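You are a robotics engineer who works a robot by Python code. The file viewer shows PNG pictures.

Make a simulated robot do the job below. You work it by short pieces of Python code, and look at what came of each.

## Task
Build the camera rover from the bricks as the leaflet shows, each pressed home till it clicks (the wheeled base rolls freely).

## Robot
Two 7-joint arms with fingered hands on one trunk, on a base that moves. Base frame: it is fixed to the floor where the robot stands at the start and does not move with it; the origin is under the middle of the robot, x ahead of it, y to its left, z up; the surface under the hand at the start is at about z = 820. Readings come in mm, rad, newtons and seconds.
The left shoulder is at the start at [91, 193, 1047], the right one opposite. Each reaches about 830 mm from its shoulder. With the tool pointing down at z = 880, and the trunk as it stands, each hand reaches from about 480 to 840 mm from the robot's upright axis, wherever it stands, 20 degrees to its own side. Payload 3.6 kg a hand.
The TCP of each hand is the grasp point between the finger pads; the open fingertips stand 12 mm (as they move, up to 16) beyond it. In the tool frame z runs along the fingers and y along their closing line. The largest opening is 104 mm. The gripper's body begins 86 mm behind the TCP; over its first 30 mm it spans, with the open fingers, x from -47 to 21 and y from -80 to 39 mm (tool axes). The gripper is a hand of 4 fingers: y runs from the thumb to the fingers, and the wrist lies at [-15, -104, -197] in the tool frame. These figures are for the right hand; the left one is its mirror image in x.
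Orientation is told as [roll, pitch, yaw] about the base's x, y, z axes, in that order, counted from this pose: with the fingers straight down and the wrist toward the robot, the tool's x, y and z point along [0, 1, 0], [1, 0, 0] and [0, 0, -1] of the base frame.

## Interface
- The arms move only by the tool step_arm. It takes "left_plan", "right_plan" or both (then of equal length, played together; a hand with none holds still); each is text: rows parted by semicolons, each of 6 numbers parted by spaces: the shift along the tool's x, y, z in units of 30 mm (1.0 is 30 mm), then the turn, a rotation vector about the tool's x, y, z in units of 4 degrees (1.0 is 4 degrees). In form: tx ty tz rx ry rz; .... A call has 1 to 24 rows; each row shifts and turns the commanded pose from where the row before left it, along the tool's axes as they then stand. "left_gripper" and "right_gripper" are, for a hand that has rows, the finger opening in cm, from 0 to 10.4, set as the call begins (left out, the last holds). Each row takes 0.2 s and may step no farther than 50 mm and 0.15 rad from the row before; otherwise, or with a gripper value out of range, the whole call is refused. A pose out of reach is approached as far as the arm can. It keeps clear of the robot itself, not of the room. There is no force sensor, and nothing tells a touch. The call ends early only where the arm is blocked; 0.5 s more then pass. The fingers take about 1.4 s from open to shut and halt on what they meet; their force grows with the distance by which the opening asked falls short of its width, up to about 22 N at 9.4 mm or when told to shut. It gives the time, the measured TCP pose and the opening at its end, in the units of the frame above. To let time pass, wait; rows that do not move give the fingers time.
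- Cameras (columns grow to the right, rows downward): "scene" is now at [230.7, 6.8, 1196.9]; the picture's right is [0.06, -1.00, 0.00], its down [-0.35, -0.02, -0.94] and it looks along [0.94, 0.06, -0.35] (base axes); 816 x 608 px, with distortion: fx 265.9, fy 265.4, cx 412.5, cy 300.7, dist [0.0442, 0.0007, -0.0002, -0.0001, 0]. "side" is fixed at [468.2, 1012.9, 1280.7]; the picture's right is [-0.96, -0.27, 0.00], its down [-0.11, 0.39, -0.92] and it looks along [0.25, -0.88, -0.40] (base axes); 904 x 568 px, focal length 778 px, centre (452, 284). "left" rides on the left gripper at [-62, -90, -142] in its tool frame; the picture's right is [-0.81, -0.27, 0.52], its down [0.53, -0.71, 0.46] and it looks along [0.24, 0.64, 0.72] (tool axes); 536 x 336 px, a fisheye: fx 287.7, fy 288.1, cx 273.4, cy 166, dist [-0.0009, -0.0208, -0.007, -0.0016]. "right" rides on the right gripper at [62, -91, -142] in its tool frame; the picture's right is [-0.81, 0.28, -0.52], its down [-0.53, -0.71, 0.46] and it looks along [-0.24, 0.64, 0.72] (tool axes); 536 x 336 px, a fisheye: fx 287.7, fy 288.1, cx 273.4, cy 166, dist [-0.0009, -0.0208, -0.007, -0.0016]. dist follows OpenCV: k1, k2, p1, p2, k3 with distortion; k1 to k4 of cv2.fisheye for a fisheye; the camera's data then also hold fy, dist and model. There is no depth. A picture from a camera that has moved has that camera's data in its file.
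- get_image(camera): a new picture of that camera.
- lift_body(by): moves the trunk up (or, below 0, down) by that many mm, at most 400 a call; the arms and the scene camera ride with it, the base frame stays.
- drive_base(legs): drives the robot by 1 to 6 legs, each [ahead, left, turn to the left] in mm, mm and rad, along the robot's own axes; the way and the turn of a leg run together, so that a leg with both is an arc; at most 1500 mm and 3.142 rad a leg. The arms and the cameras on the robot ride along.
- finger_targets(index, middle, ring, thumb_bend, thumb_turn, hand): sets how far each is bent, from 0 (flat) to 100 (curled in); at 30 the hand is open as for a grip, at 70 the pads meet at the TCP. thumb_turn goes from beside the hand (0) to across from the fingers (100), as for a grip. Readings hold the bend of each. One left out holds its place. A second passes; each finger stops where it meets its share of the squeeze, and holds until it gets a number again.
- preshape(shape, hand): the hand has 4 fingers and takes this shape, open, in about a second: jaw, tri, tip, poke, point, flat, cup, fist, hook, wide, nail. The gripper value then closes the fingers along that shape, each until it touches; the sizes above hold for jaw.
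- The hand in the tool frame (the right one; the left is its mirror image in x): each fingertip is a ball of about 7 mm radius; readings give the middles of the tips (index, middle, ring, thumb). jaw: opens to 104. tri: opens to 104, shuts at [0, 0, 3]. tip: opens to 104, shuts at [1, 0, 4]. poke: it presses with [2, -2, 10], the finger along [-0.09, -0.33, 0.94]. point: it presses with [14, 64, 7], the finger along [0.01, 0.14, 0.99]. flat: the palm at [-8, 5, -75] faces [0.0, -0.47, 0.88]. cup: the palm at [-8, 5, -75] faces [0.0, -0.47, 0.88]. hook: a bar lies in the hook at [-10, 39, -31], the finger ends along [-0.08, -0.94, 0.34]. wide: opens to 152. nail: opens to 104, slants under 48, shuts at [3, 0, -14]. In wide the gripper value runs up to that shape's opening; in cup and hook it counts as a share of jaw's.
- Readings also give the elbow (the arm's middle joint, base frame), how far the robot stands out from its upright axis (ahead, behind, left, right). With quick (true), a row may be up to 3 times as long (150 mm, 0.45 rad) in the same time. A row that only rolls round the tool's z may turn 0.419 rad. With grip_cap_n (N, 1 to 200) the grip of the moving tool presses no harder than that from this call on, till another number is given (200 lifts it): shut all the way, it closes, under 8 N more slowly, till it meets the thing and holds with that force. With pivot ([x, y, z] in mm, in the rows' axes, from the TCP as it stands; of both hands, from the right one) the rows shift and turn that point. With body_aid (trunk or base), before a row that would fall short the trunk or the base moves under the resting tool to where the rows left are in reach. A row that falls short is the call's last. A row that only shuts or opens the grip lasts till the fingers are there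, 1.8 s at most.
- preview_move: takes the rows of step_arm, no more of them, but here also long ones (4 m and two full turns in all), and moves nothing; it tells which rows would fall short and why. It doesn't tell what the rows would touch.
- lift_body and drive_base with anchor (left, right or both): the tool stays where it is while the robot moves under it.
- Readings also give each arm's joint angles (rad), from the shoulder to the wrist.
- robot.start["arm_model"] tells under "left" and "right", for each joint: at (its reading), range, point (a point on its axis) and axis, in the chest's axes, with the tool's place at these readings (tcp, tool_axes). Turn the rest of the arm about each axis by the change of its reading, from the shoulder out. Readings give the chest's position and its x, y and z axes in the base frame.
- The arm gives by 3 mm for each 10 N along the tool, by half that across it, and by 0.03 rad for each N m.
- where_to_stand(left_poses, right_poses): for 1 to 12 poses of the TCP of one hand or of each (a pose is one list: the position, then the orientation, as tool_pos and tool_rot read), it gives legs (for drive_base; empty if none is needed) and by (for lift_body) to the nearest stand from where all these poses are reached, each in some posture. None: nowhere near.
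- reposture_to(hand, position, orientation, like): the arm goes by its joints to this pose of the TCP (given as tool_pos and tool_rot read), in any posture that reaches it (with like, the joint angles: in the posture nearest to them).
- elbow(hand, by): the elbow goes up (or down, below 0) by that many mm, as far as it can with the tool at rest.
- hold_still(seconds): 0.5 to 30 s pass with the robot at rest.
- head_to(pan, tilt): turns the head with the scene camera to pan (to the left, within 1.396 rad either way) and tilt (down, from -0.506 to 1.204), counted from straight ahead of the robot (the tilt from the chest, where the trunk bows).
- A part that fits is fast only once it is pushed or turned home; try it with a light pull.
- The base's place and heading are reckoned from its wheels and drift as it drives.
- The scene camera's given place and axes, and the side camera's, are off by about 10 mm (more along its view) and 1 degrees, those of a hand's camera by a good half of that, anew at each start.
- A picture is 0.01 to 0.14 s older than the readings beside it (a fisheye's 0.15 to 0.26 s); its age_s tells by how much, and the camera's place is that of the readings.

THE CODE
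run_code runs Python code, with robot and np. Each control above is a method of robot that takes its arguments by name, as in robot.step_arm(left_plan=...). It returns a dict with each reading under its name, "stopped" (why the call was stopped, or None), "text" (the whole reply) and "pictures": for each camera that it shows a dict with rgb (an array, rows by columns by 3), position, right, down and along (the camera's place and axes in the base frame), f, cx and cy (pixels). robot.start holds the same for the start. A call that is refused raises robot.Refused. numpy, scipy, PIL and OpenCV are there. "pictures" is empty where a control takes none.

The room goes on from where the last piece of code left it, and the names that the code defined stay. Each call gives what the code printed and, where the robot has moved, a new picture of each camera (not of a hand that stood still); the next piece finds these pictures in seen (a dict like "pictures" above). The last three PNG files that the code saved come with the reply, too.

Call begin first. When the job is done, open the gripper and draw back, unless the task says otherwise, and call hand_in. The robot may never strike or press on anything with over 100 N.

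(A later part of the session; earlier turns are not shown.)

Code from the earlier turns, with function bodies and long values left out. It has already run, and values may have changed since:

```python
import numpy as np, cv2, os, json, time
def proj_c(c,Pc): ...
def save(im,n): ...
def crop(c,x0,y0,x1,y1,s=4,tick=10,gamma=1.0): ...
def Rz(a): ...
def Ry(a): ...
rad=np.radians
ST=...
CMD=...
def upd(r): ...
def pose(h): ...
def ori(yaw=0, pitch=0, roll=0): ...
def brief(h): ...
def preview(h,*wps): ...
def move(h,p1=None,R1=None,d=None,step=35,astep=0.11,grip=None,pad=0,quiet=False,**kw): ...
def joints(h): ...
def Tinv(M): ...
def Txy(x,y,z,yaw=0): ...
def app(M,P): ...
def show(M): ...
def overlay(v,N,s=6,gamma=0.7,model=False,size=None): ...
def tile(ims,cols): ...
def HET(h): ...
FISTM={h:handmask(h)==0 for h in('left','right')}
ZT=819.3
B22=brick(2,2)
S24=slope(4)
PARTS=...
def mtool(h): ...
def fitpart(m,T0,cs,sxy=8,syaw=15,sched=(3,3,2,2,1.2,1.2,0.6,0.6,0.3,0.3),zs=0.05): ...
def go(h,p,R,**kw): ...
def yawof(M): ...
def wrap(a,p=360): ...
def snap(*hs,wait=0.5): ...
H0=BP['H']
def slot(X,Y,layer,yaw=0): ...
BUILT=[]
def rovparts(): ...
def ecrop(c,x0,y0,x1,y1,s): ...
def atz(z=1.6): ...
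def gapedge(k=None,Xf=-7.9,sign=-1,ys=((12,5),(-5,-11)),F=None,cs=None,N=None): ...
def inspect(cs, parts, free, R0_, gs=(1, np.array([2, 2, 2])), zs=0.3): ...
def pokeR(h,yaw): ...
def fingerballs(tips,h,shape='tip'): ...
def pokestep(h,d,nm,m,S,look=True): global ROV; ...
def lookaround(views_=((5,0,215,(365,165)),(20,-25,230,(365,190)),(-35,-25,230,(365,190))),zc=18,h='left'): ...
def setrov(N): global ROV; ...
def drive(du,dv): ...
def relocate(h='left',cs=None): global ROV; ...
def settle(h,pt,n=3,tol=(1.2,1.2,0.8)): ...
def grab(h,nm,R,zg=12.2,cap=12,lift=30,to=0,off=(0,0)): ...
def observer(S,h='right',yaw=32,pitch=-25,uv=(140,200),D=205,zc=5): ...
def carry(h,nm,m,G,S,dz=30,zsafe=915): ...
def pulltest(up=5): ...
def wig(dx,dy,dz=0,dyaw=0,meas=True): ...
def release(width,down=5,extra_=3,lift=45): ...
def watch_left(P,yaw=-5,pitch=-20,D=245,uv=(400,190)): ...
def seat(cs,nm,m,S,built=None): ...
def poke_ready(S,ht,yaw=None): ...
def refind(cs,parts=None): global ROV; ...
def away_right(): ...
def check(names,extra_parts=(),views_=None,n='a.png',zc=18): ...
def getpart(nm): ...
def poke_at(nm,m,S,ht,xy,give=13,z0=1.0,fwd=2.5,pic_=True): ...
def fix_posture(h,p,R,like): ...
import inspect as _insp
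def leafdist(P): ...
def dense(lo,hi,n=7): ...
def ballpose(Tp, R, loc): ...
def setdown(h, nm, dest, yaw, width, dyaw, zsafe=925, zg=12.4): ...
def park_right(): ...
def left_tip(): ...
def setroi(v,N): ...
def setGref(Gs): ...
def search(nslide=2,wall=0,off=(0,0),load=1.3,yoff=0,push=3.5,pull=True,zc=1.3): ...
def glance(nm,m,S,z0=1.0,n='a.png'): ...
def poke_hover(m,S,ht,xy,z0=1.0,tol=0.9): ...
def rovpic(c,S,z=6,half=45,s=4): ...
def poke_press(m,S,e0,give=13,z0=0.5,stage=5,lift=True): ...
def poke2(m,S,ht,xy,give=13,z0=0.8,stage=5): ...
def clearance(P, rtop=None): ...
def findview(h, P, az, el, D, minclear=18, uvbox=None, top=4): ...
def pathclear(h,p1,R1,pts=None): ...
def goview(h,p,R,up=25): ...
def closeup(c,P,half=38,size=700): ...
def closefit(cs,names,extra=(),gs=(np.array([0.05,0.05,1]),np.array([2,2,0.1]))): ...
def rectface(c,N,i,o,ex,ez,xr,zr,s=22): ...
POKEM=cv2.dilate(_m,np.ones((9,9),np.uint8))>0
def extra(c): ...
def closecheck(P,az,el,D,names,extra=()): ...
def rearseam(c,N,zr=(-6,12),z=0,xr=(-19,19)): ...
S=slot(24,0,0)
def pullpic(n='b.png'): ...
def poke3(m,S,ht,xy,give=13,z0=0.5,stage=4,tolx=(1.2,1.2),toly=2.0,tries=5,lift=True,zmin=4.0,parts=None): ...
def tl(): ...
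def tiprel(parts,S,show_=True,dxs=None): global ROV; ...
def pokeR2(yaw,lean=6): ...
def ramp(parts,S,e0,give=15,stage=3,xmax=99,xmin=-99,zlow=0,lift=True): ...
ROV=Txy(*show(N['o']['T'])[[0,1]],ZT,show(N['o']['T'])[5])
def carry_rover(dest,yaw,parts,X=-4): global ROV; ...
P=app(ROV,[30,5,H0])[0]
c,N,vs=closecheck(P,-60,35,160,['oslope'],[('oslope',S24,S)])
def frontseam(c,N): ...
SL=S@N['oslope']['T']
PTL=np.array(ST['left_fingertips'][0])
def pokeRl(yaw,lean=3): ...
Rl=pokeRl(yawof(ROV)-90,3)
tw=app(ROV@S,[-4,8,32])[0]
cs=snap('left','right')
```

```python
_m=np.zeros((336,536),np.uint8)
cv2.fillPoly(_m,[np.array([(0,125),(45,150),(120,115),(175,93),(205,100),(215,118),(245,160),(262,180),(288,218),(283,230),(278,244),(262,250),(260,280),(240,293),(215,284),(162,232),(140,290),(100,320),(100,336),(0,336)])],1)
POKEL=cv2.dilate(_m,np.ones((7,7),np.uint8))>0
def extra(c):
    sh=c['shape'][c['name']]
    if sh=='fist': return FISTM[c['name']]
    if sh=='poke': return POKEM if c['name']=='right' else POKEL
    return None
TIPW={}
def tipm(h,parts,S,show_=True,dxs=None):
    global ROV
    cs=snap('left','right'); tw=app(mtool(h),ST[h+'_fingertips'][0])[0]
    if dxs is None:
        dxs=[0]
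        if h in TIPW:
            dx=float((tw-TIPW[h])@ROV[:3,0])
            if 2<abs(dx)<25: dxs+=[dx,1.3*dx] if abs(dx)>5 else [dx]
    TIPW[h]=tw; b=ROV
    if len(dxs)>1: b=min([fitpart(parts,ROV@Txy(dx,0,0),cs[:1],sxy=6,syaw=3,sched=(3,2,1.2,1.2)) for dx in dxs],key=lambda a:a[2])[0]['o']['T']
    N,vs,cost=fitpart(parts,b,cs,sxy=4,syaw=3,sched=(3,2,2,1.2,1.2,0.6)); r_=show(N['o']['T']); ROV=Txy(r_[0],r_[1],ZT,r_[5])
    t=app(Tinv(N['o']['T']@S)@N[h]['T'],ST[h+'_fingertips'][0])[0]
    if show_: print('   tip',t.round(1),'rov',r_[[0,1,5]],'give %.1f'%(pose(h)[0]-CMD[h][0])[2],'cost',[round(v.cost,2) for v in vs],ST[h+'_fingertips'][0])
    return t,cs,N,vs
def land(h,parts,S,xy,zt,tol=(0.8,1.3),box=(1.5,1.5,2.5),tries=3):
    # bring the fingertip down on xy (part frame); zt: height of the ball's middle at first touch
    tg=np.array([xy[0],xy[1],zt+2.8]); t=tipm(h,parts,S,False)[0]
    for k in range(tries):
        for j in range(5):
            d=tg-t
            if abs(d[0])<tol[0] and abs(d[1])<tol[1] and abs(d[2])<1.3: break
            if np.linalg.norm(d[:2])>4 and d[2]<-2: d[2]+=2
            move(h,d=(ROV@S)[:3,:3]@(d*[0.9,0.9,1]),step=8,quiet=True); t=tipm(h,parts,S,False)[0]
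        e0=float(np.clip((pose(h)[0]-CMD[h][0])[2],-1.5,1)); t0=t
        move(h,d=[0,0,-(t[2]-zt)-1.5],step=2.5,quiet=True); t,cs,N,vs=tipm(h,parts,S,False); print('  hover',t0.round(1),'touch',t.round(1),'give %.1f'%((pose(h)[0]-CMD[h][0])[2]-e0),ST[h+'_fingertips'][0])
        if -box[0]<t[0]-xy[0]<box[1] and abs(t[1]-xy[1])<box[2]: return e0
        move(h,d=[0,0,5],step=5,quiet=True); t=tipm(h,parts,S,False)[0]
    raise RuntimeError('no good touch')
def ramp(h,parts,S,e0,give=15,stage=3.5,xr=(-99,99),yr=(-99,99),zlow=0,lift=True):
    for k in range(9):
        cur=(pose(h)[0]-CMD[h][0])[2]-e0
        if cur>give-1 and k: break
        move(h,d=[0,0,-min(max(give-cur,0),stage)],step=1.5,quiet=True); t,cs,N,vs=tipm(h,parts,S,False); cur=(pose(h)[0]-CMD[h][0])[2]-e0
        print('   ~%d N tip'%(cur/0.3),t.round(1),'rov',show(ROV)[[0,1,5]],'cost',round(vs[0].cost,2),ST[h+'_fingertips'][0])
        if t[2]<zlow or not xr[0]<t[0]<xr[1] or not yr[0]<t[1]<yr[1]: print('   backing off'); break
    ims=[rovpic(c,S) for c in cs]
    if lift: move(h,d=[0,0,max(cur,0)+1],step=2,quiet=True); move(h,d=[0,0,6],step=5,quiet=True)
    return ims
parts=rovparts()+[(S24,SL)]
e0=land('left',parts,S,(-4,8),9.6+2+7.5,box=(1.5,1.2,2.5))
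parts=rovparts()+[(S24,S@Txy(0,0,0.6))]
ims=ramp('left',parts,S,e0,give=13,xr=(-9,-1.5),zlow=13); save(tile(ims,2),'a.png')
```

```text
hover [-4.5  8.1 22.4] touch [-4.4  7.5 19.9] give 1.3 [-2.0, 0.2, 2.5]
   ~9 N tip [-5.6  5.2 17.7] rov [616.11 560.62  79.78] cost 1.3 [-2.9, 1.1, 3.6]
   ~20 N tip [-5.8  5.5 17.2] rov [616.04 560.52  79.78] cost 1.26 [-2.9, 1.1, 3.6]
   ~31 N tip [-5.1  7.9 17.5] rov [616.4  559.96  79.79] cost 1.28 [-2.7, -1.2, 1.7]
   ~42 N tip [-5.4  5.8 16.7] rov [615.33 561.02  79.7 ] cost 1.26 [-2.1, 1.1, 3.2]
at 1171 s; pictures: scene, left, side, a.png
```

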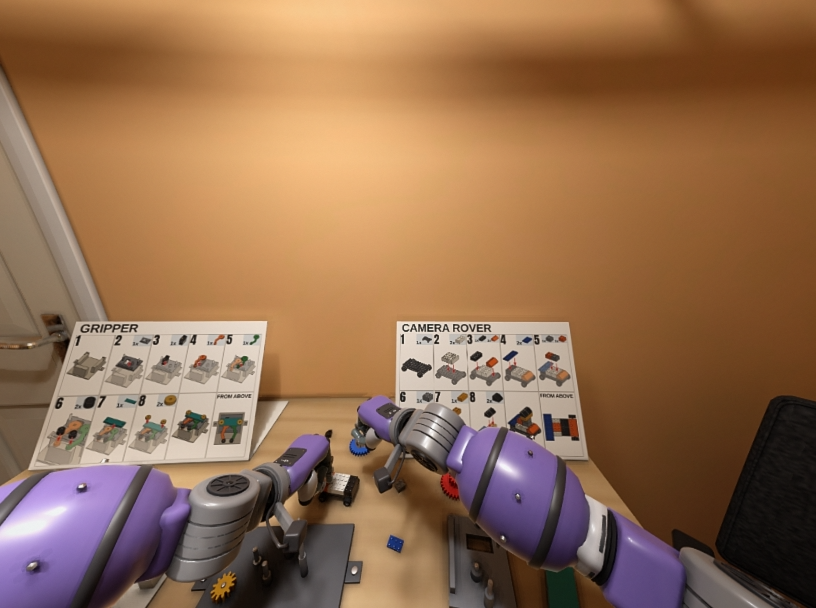

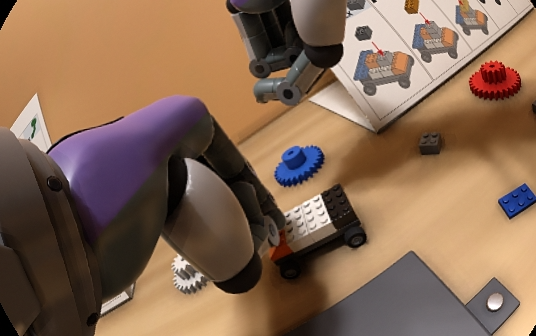

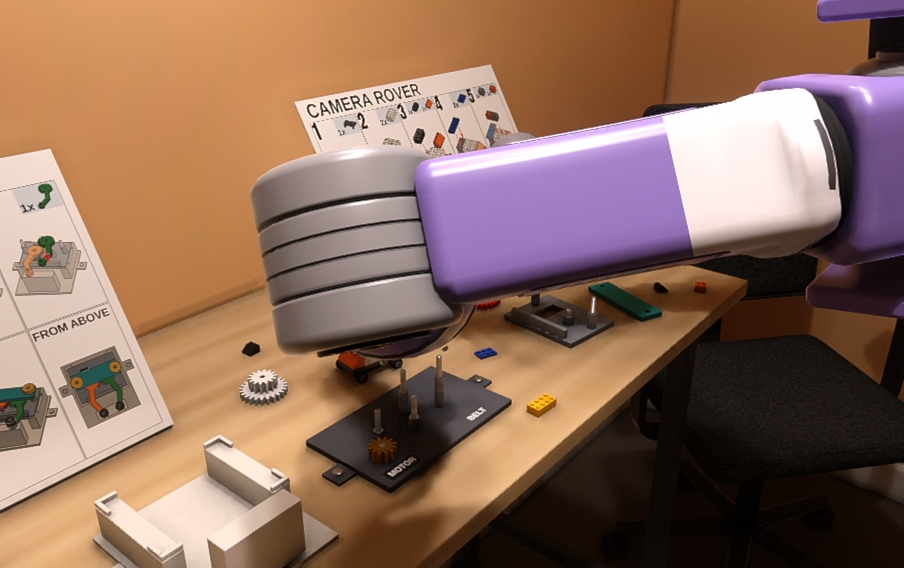

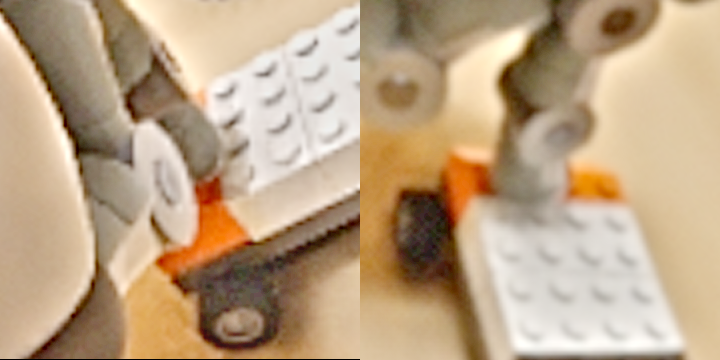

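```python
def left_fist():
    if ST['left_shape']!='fist':
        p=CMD['left'][0].copy(); top=ZT+max([L[2,3]+11.3 for _,_,L in BUILT])+60
        if p[2]<max(925,top): go('left',[p[0],p[1],max(925,top)],CMD['left'][1],quiet=True,step=15)
        upd(robot.preshape(shape='fist',hand='left'))
go('right',[600,420,950],ori(45,-20),quiet=True); park_right(); left_fist()
P=app(ROV,[30,5,H0])[0]
c,N,vs=closecheck(P,-60,35,160,['oslope'],[('oslope',S24,S)])
save(tile([frontseam(c,N),closeup(c,app(ROV,[15,0,H0])[0],35,640)],2),'a.png')
```

```text
oslope [ 0.02 -0.03  0.65  1.32 -2.08 -0.03] sd [0.05 0.04 0.05 0.16 0.37 0.09]
at 1181 s; pictures: scene, right, left, side, a.png
```

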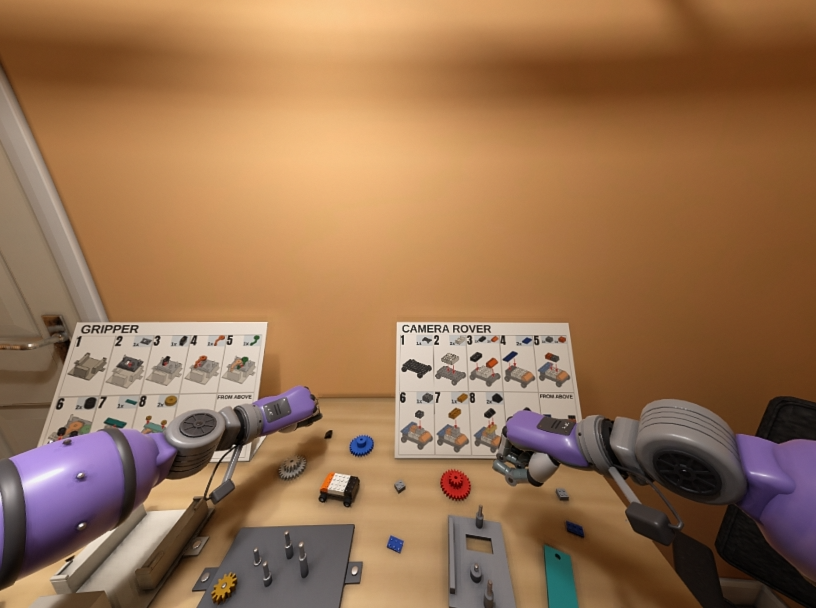

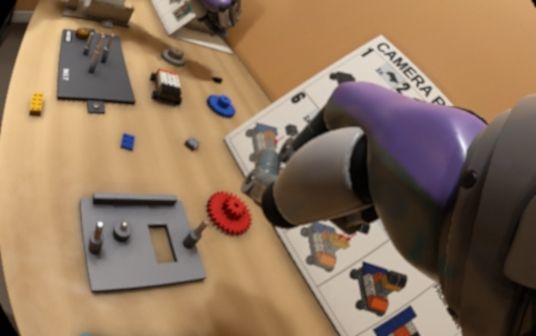

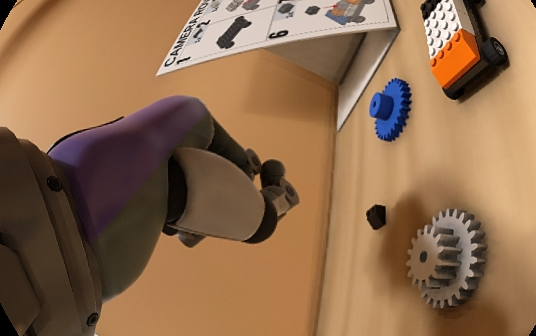

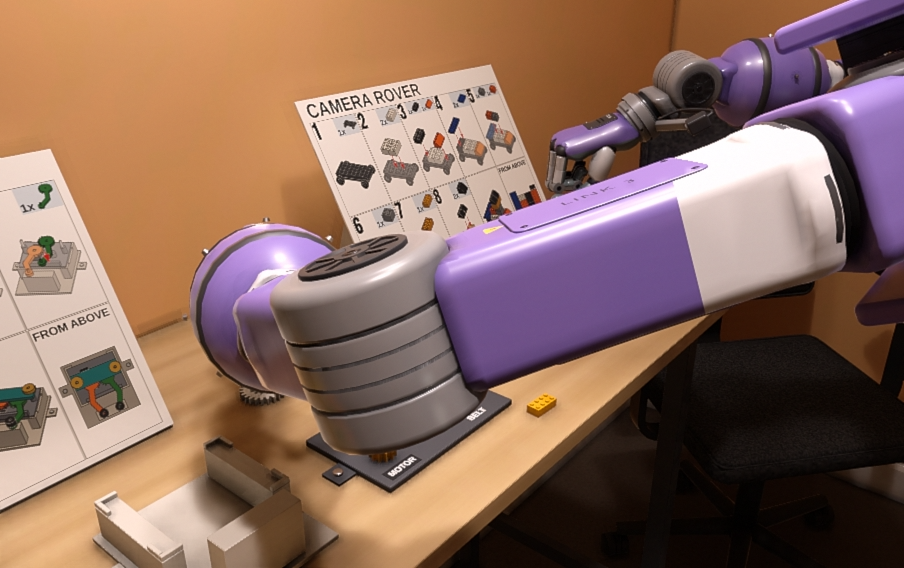

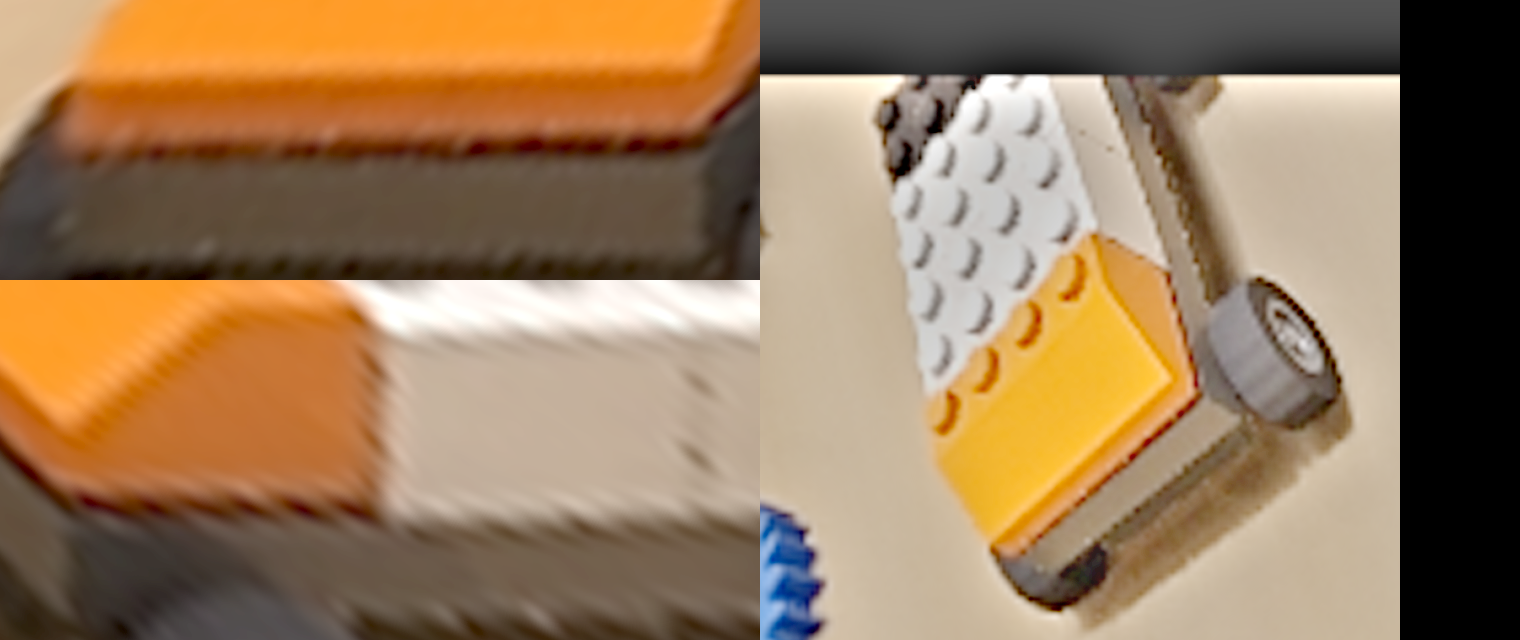

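```python
setrov(N); SL=S@N['oslope']['T']; parts=rovparts()+[(S24,SL)]
PTS={'left':np.array([-2.4,0.5,3.2]),'right':np.array([2.4,0.5,3.2])}
def tipm(h,parts,S,show_=True,dxs=None):
    global ROV
    cs=snap('left','right'); b=ROV
    if dxs: b=min([fitpart(parts,ROV@Txy(dx,0,0),cs[:1],sxy=6,syaw=3,sched=(3,2,1.2,1.2)) for dx in dxs],key=lambda a:a[2])[0]['o']['T']
    N,vs,cost=fitpart(parts,b,cs,sxy=4,syaw=3,sched=(3,3,2,2,1.2,1.2,0.6)); r_=show(N['o']['T']); moved=np.linalg.norm(r_[:2]-b[:2,3]); ROV=Txy(r_[0],r_[1],ZT,r_[5])
    if moved>3 and not dxs: return tipm(h,parts,S,show_,dxs=(0,-5,5))
    t=app(Tinv(N['o']['T']@S)@N[h]['T'],PTS[h])[0]
    if show_: print('   tip',t.round(1),'rov',r_[[0,1,5]],'give %.1f'%(pose(h)[0]-CMD[h][0])[2],'cost',[round(v.cost,2) for v in vs],ST[h+'_fingertips'][0])
    return t,cs,N,vs
def left_poke(P,dyaw=0,up=12):
    # P: world point for the ball's middle
    Rl=pokeRl(yawof(ROV)-90+dyaw,3); P=np.array(P,float)
    if ST['left_shape']!='poke':
        p=CMD['left'][0].copy(); p[2]=max(p[2]+15,940); go('left',p,CMD['left'][1],quiet=True)
        go('left',[P[0],P[1]+20,max(945,P[2]+75)],Rl,quiet=True,astep=0.09); upd(robot.preshape(shape='poke',hand='left'))
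    go('left',P+[0,0,up+22]-Rl@PTS['left'],Rl,quiet=True); go('left',P+[0,0,up]-Rl@PTS['left'],Rl,step=8,quiet=True); return Rl
Rl=left_poke(app(ROV@S,[-0.5,9,18])[0],dyaw=-15)
Rp=pokeR2(yawof(ROV),10); tw=app(ROV,[-21,0,H0+17])[0]; bk=ROV[:3,:3]@[-1,0,0]
go('right',tw+bk*110+[-20,0,80],ori(60,-25),quiet=True); upd(robot.preshape(shape='poke',hand='right'))
go('right',tw+bk*50+[0,0,40]-Rp@PTS['right'],Rp,quiet=True)
print(preview('right',(tw+[0,0,10]-Rp@PTS['right'],Rp),(tw-Rp@PTS['right'],Rp)))
go('right',tw+bk*15+[0,0,15]-Rp@PTS['right'],Rp,step=10); joints('right')
```

```text
every row is in reach
right fingertips at the last pose, as now bent (base frame): [[780.0, 258.0, 854.0], [777.0, 226.0, 894.0], [787.0, 212.0, 898.0], [766.0, 237.0, 890.0]]
right [610.1 530.2 871.2] [  5.5 -29.5  78.6] err [-3.   4.3  1.2] [ 0.21 -0.18 -0.12] open 0.0 stop None t 1193.5
right [ 1.442  0.253 -1.031  1.084  1.915 -0.873 -1.107] elbow [ 367.  184. 1007.]
at 1193 s; pictures: scene, right, left, side
```

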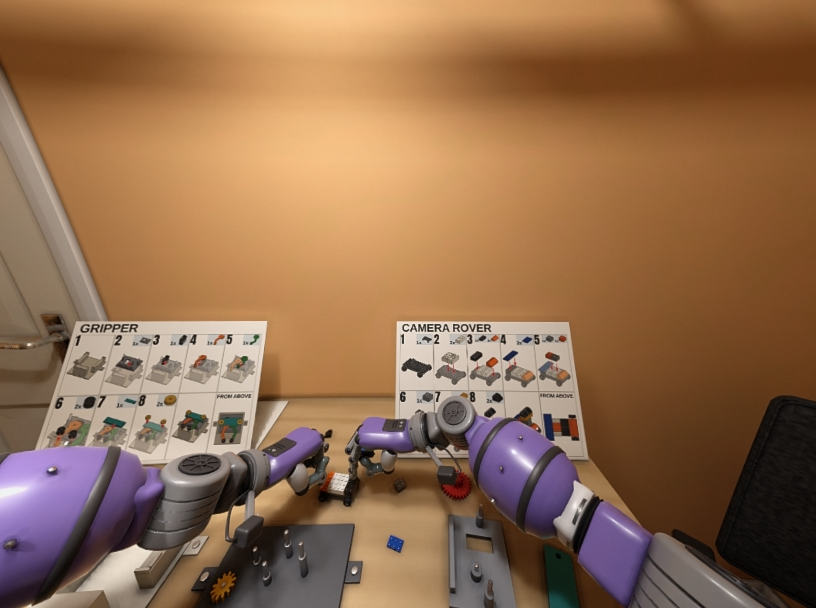

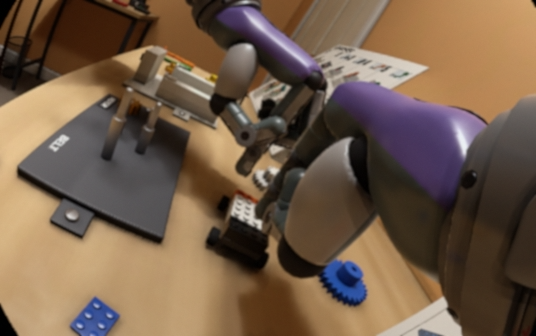

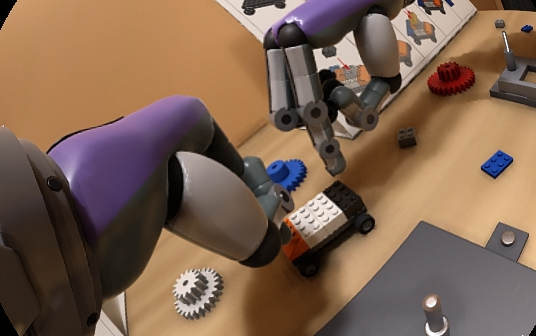

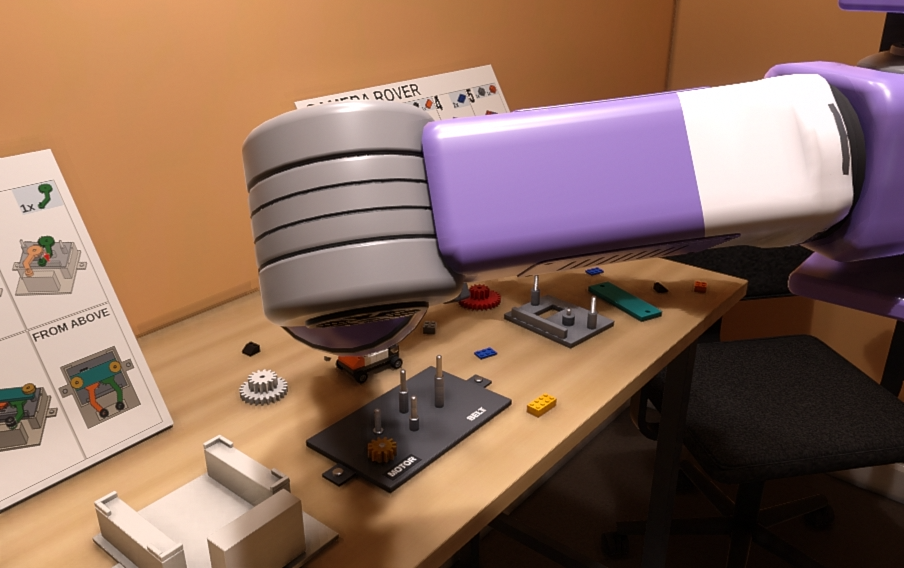

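```python
print(ST['left_fingertips'],ST['right_fingertips']); print({k:v for k,v in ST.items() if 'bend' in k or 'finger' in k})
cs=snap('left','right'); save(tile([ecrop(cs[0],200,110,380,290,4),ecrop(cs[1],160,70,340,250,4)],2),'a.png')
```

```text
[[-5.0, -12.4, -1.1], [9.0, -4.3, -47.2], [24.8, -6.9, -55.5], [-16.0, 10.1, -39.9]] [[2.0, 1.6, 2.3], [-9.4, -4.0, -47.2], [-25.2, -7.3, -55.5], [6.0, -3.4, -41.1]]
{'left_bend': [75.0, 93.0, 95.0, 100.0, 86.0], 'left_fingertips': [[-5.0, -12.4, -1.1], [9.0, -4.3, -47.2], [24.8, -6.9, -55.5], [-16.0, 10.1, -39.9]], 'right_bend': [71.0, 93.0, 95.0, 100.0, 100.0], 'right_fingertips': [[2.0, 1.6, 2.3], [-9.4, -4.0, -47.2], [-25.2, -7.3, -55.5], [6.0, -3.4, -41.1]]}
at 1194 s; pictures: scene, side, a.png
```

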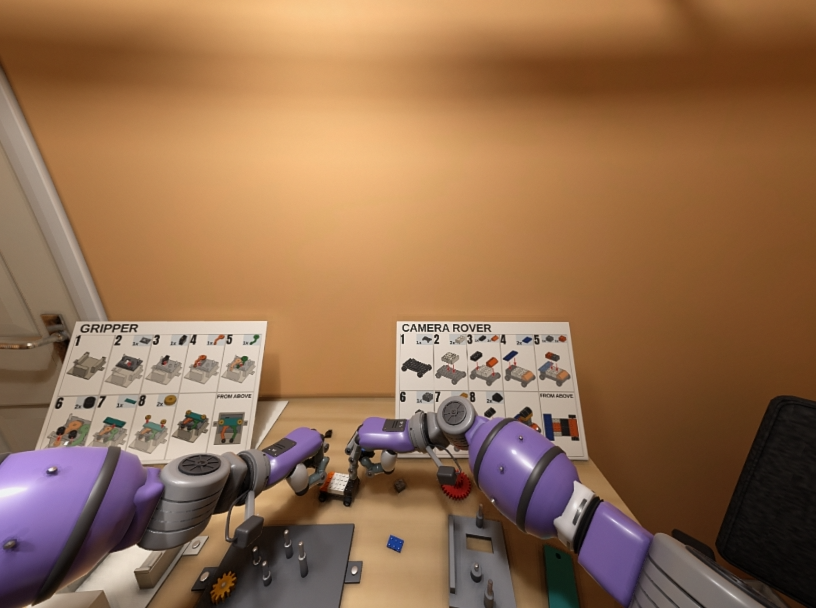

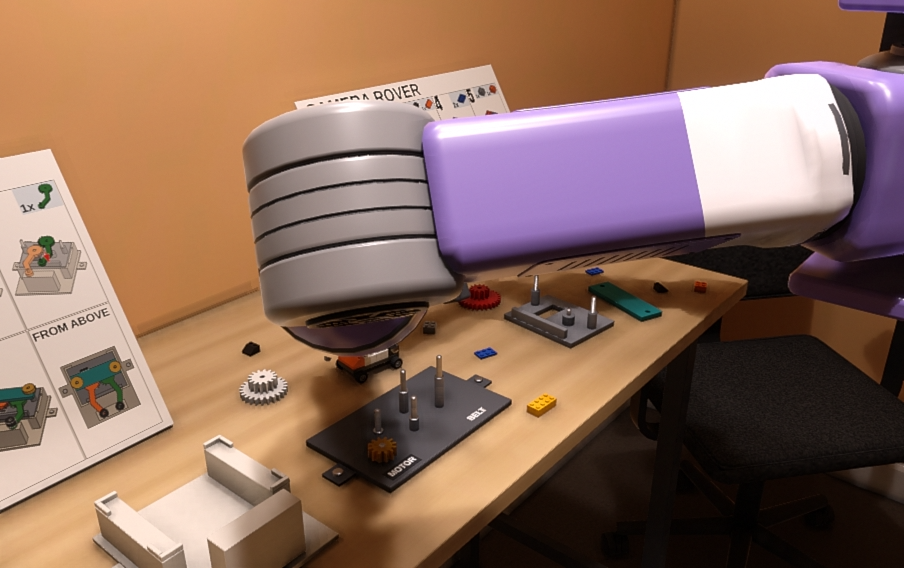

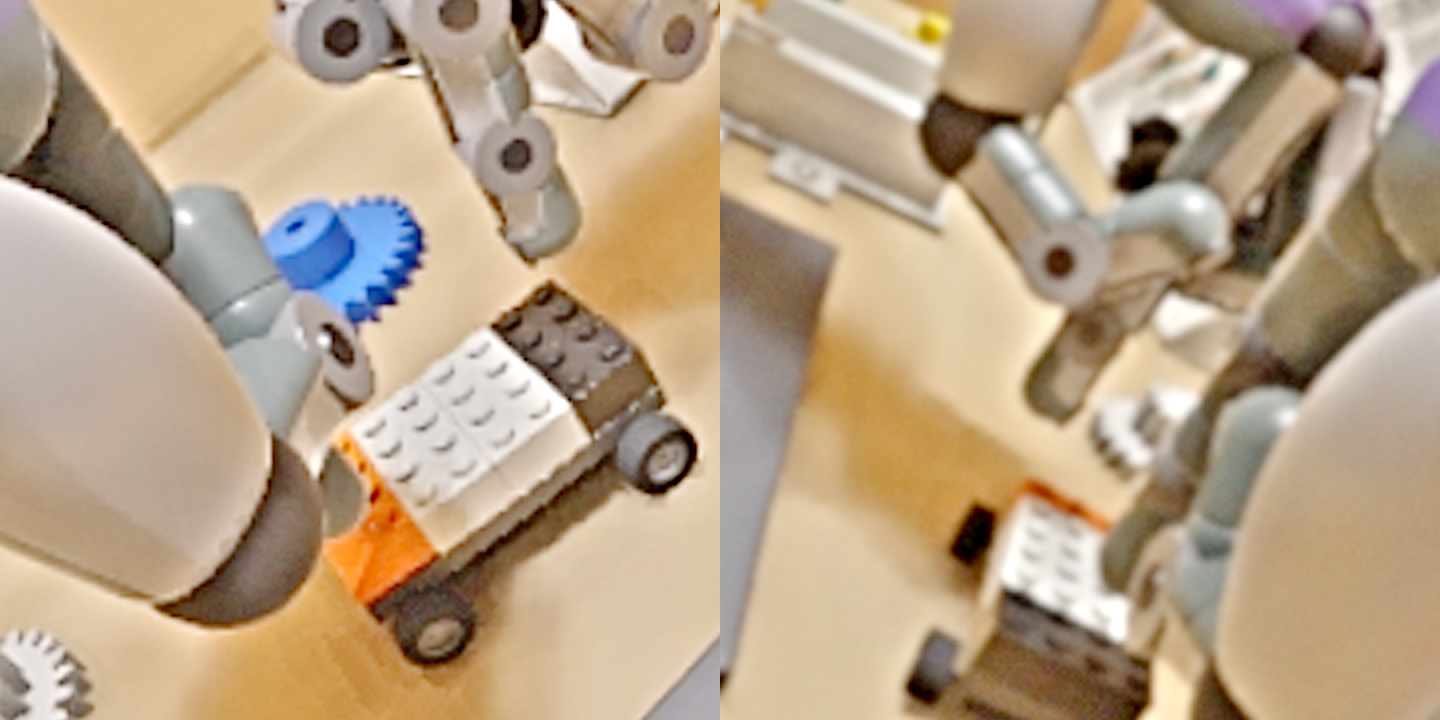

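```python
def to_poke(h):
    for k in range(3):
        if ST[h+'_shape']!='tip': upd(robot.preshape(shape='tip',hand=h))
        upd(robot.preshape(shape='poke',hand=h)); upd(robot.hold_still(seconds=0.5)); f=np.array(ST[h+'_fingertips']); print(h,f[0],f[3],ST[h+'_bend'])
        if np.linalg.norm(f[0]-PTS[h])<5.5 and ST[h+'_bend'][4]>93: return
    raise RuntimeError('poke shape not reached')
p0,Rl=CMD['left']; go('left',p0+[0,35,70],Rl,quiet=True); to_poke('left'); go('left',p0+[0,0,20],Rl,quiet=True); go('left',p0,Rl,step=8,quiet=True)
def left_poke(P,dyaw=0,up=12):
    Rl=pokeRl(yawof(ROV)-90+dyaw,3); P=np.array(P,float)
    if ST['left_shape']!='poke':
        p=CMD['left'][0].copy(); p[2]=max(p[2]+15,940); go('left',p,CMD['left'][1],quiet=True)
        go('left',[P[0],P[1]+25,max(950,P[2]+80)],Rl,quiet=True,astep=0.09); to_poke('left')
    go('left',P+[0,0,up+22]-Rl@PTS['left'],Rl,quiet=True); go('left',P+[0,0,up]-Rl@PTS['left'],Rl,step=8,quiet=True); return Rl
Sb=slot(-24,0,0)
er=land('right',parts,Sb,(6,0),9.6+7.3,tol=(1.5,2),box=(3.5,4,4))
ims=ramp('right',parts,Sb,er,give=4,stage=3,lift=False,zlow=13)
t,cs,N,vs=tipm('left',parts,S); save(tile(ims+[rovpic(c,S) for c in cs],4),'a.png')
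```

```text
left [-2.9 -1.9  2. ] [ -5.9  -2.9 -41.2] [71.0, 93.0, 95.0, 100.0, 100.0]
  hover [ 6.  -1.1 19.7] touch [ 7.  -1.4 17.6] give 3.2 [2.7, -0.8, 2.2]
   ~7 N tip [ 6.7 -0.8 16.5] rov [615.2  563.98  79.61] cost 1.32 [2.7, -2.3, 1.6]
   ~17 N tip [ 4.1 -1.5 18. ] rov [617.21 568.25  79.63] cost 1.36 [2.3, 2.0, 2.4]
   tip [-12.1   7.   28.7] rov [616.19 568.71  79.66] give -0.5 cost [1.33, 0.79] [-2.6, 0.1, 2.7]
at 1214 s; pictures: scene, right, side, a.png
```

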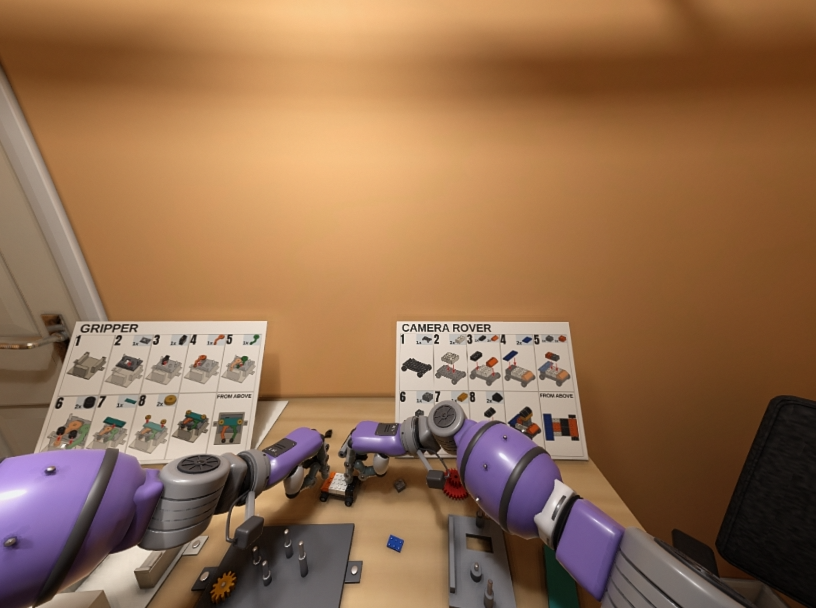

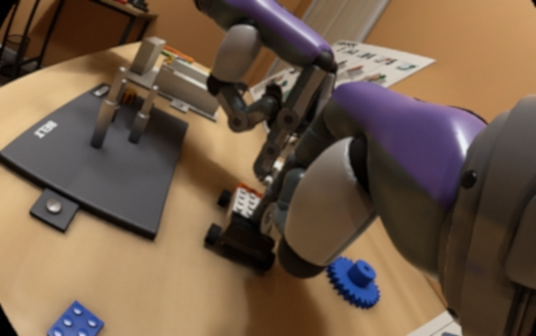

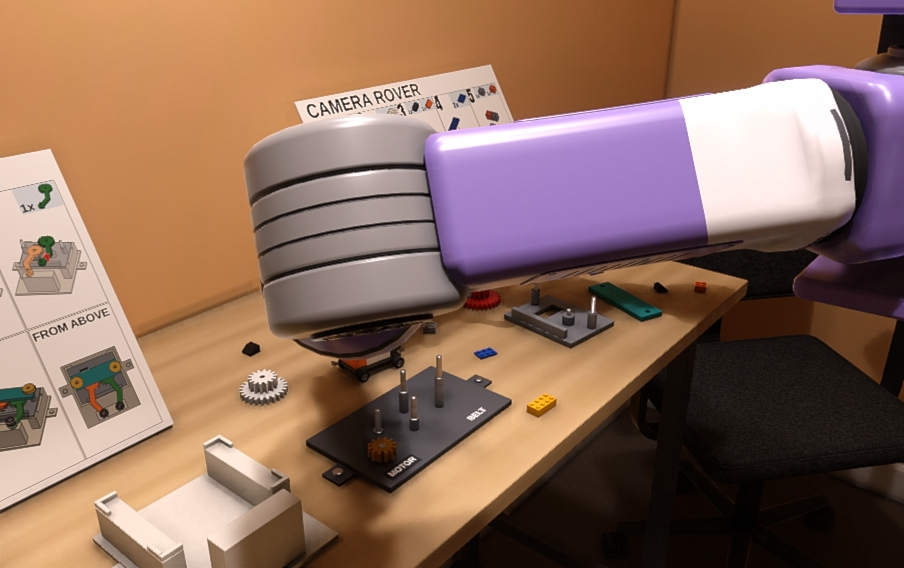

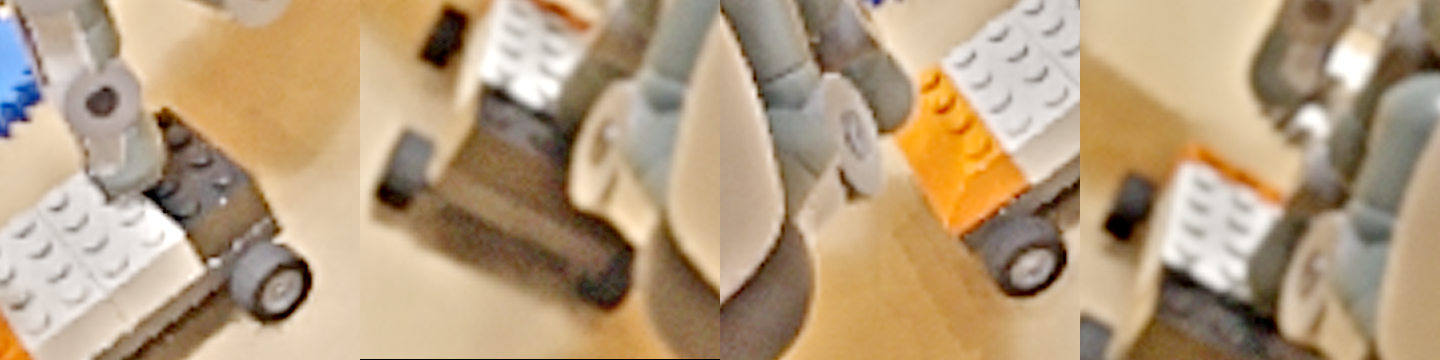

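```python
e0=land('left',parts,S,(-0.3,9),9.6+1+7.0,box=(1.3,1.5,2.5))
ims=ramp('left',parts,S,e0,give=14,stage=3,xr=(-6,3.2),zlow=12.5); brief('right'); save(tile(ims,2),'a.png')
```

```text
hover [ 0.   8.7 20.6] touch [ 2.3  9.7 16.7] give 1.6 [-2.6, 0.5, 3.1]
  hover [-0.3  8.1 19.3] touch [-1.6  8.2 17.9] give 2.4 [-1.5, 1.1, 2.5]
   ~8 N tip [-0.6  6.9 16. ] rov [613.85 550.68  79.1 ] cost 1.31 [-1.6, -0.1, 2.7]
   ~17 N tip [-0.9 12.3 16.3] rov [614.94 549.78  78.15] cost 1.41 [-3.1, 1.2, 2.8]
   ~25 N tip [-0.5  6.  15.1] rov [614.12 549.47  79.02] cost 1.21 [-1.7, 1.0, 3.2]
   ~37 N tip [ 0.9  4.1 15.8] rov [613.24 549.    79.15] cost 1.19 [-2.5, -0.6, 2.7]
   ~47 N tip [ 1.1  4.5 15.9] rov [612.88 549.28  79.25] cost 1.27 [-2.2, -0.4, 3.4]
right [617.3 545.7 853.7] [  5.6 -29.6  78.6] err [-1.4  4.5  4. ] [ 0.28 -0.14 -0.03] open 0.0 stop None t 1251.2
at 1251 s; pictures: scene, left, side, a.png
```

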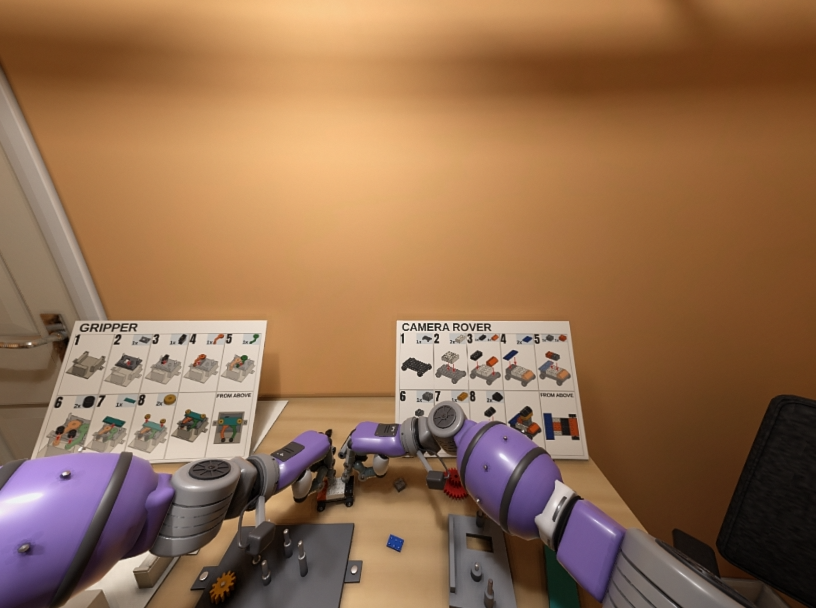

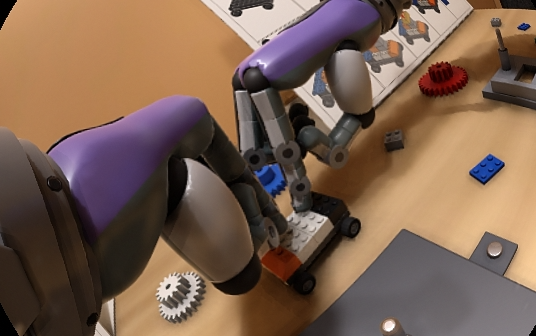

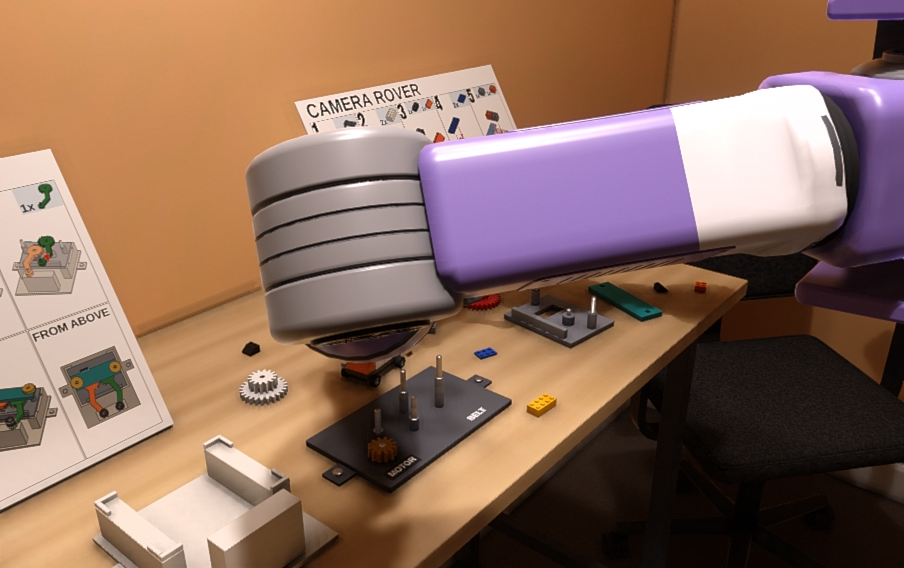

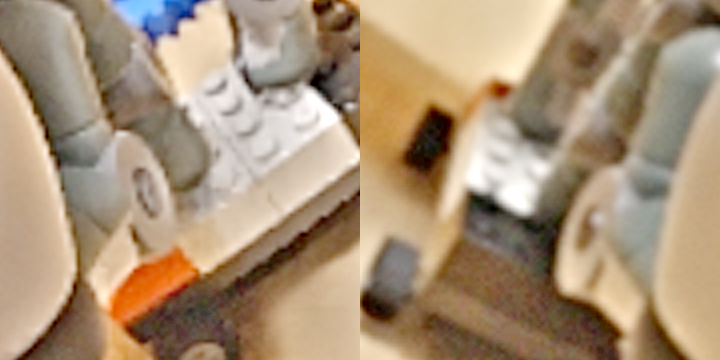

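```python
move('left',d=ROV[:3,:3]@[25,0,8],step=8,quiet=True); cs=snap('left','right'); res=[]
for dx in(0,8,12,16,20):
    N,vs,cost=fitpart(parts,ROV@Txy(dx,0,0),cs,sxy=4,syaw=3,sched=(3,2,2,1.2,1.2,0.6)); res.append((cost,N,vs)); print(dx,show(N['o']['T'])[[0,1,5]],[round(v.cost,3) for v in vs])
_,N,vs=min(res,key=lambda a:a[0])
save(tile([overlay(v,N,size=600,gamma=0.6) for v in vs],2),'a.png')
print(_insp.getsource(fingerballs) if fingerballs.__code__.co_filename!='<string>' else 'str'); brief('left'); brief('right')
```

```text
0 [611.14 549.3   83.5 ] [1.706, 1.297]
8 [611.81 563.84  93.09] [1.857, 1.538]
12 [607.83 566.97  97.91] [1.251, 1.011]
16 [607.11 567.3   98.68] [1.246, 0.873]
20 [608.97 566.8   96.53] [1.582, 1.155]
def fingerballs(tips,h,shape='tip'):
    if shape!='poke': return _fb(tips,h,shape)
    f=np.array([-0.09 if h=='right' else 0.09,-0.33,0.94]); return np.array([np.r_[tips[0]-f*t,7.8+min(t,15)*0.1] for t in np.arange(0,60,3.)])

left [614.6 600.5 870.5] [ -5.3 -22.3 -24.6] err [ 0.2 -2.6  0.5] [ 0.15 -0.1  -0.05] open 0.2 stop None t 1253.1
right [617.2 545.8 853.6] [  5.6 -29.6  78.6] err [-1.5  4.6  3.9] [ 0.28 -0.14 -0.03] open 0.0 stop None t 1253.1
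at 1253 s; pictures: scene, left, side, a.png
```

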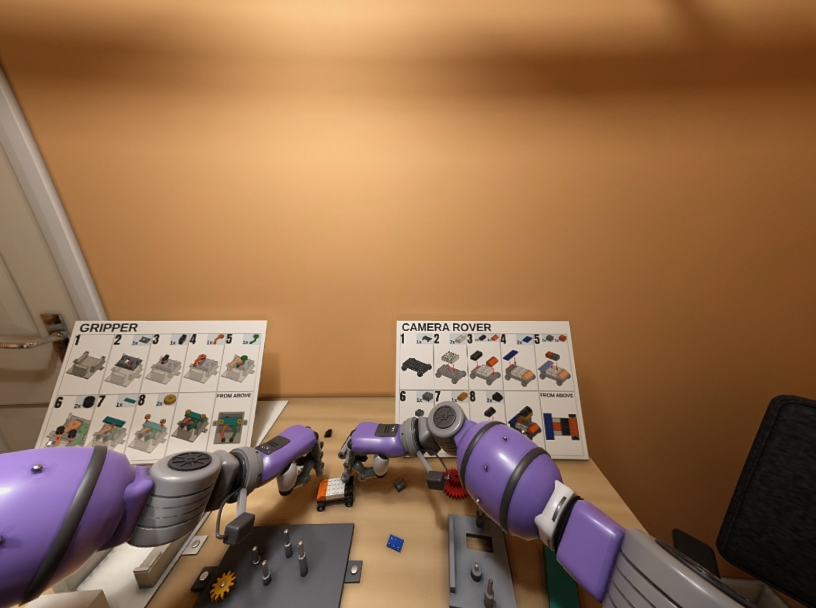

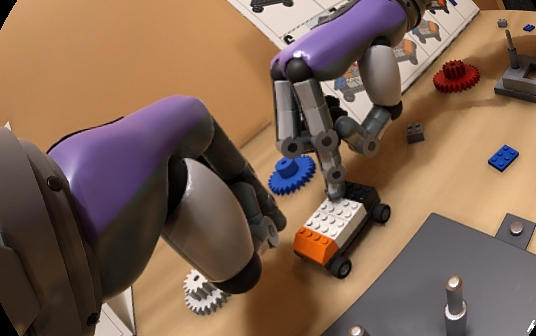

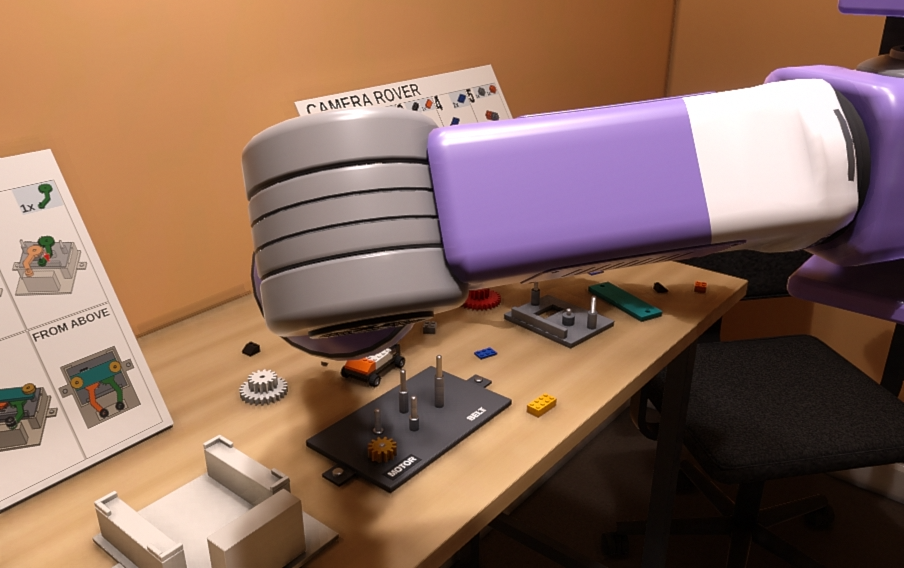

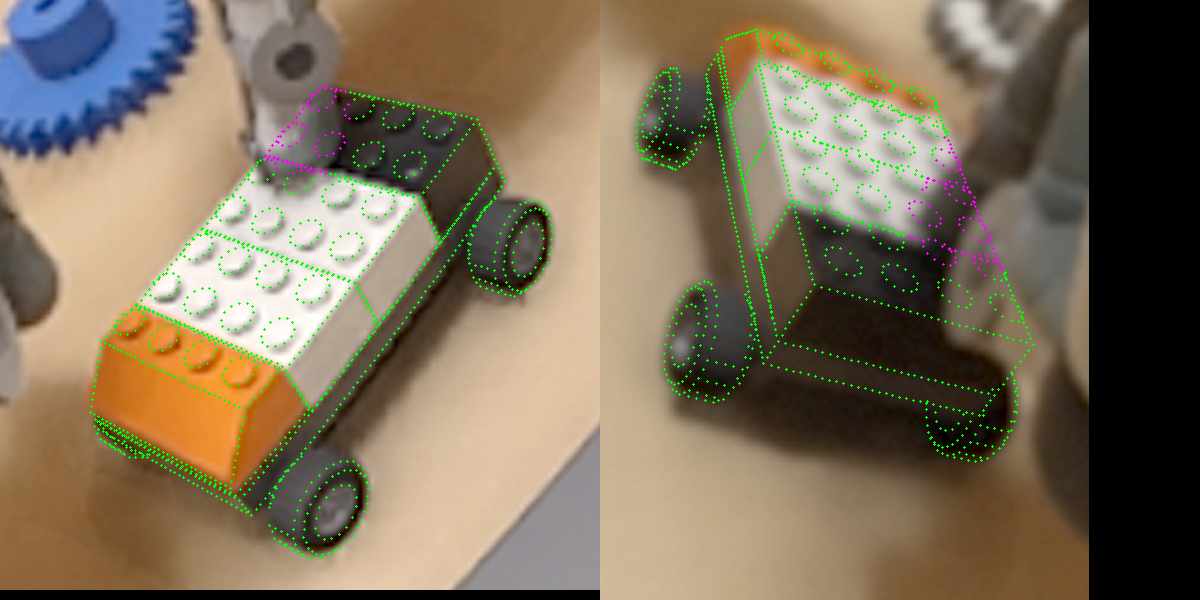

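```python
r_=show(N['o']['T']); ROV=Txy(r_[0],r_[1],ZT,r_[5])
def tipm(h,parts,S,show_=True,wide=False):
    global ROV
    cs=snap('left','right'); b=ROV
    if wide: b=min([fitpart(parts,ROV@Txy(dx,0,0,dy),cs,sxy=6,syaw=10,sched=(4,3,2,1.2,1.2)) for dx,dy in((0,0),(6,0),(-6,0),(0,9),(0,-9))],key=lambda a:a[2])[0]['o']['T']
    N,vs,cost=fitpart(parts,b,cs,sxy=5,syaw=8,sched=(3,3,2,2,1.2,1.2,0.6)); r_=show(N['o']['T']); moved=np.linalg.norm(r_[:2]-b[:2,3])+0.5*abs(wrap(r_[5]-yawof(b),360)); ROV=Txy(r_[0],r_[1],ZT,r_[5])
    if moved>3 and not wide: return tipm(h,parts,S,show_,True)
    t=app(Tinv(N['o']['T']@S)@N[h]['T'],PTS[h])[0]; TIPW['fit']=(N,vs,h)
    if show_: print('   tip',t.round(1),'rov',r_[[0,1,5]],'give %.1f'%(pose(h)[0]-CMD[h][0])[2],'cost',[round(v.cost,2) for v in vs],ST[h+'_fingertips'][0])
    return t,cs,N,vs
def tippic(n='a.png',size=460):
    N,vs,h=TIPW['fit']; ims=[]
    for v in vs:
        im=overlay(v,N,size=size,gamma=0.6); x0,y0,x1,y1=v.roi; s=size/max(x1-x0,y1-y0)
        Pc=app(Tinv(N[v.c['name']]['T']@HET(v.c['name']))@N[h]['T'],PTS[h]); u=proj_c(v.c,Pc)[0]
        cv2.circle(im,(int((u[0]-x0+0.5)*s),int((u[1]-y0+0.5)*s)),int(7*288/np.linalg.norm(Pc)*s),(255,255,0),1); ims.append(im)
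    save(tile(ims,2),n)
t=tipm('left',parts,S)[0]; print(tipm('right',parts,np.eye(4),False)[0].round(1))
move('left',d=(ROV@S)[:3,:3]@(np.array([-0.3,9,26])-t),step=8,quiet=True)
e0=land('left',parts,S,(-0.3,9),9.6+1+7.0,box=(1.5,1.5,2.5)); tippic()
```

```text
tip [  5.6 -12.2  32. ] rov [606.97 567.09  98.59] give 0.4 cost [1.22, 0.84] [-2.3, -0.1, 3.3]
[-20.7  -4.9  31.6]
  hover [-0.4  9.4 20.6] touch [ 1.6 10.2 16.6] give 0.3 [-2.0, -1.8, 3.1]
  hover [-0.2  9.8 21.2] touch [-0.3  8.7 17.8] give 0.3 [-1.5, 0.3, 2.8]
at 1262 s; pictures: scene, left, side, a.png
```

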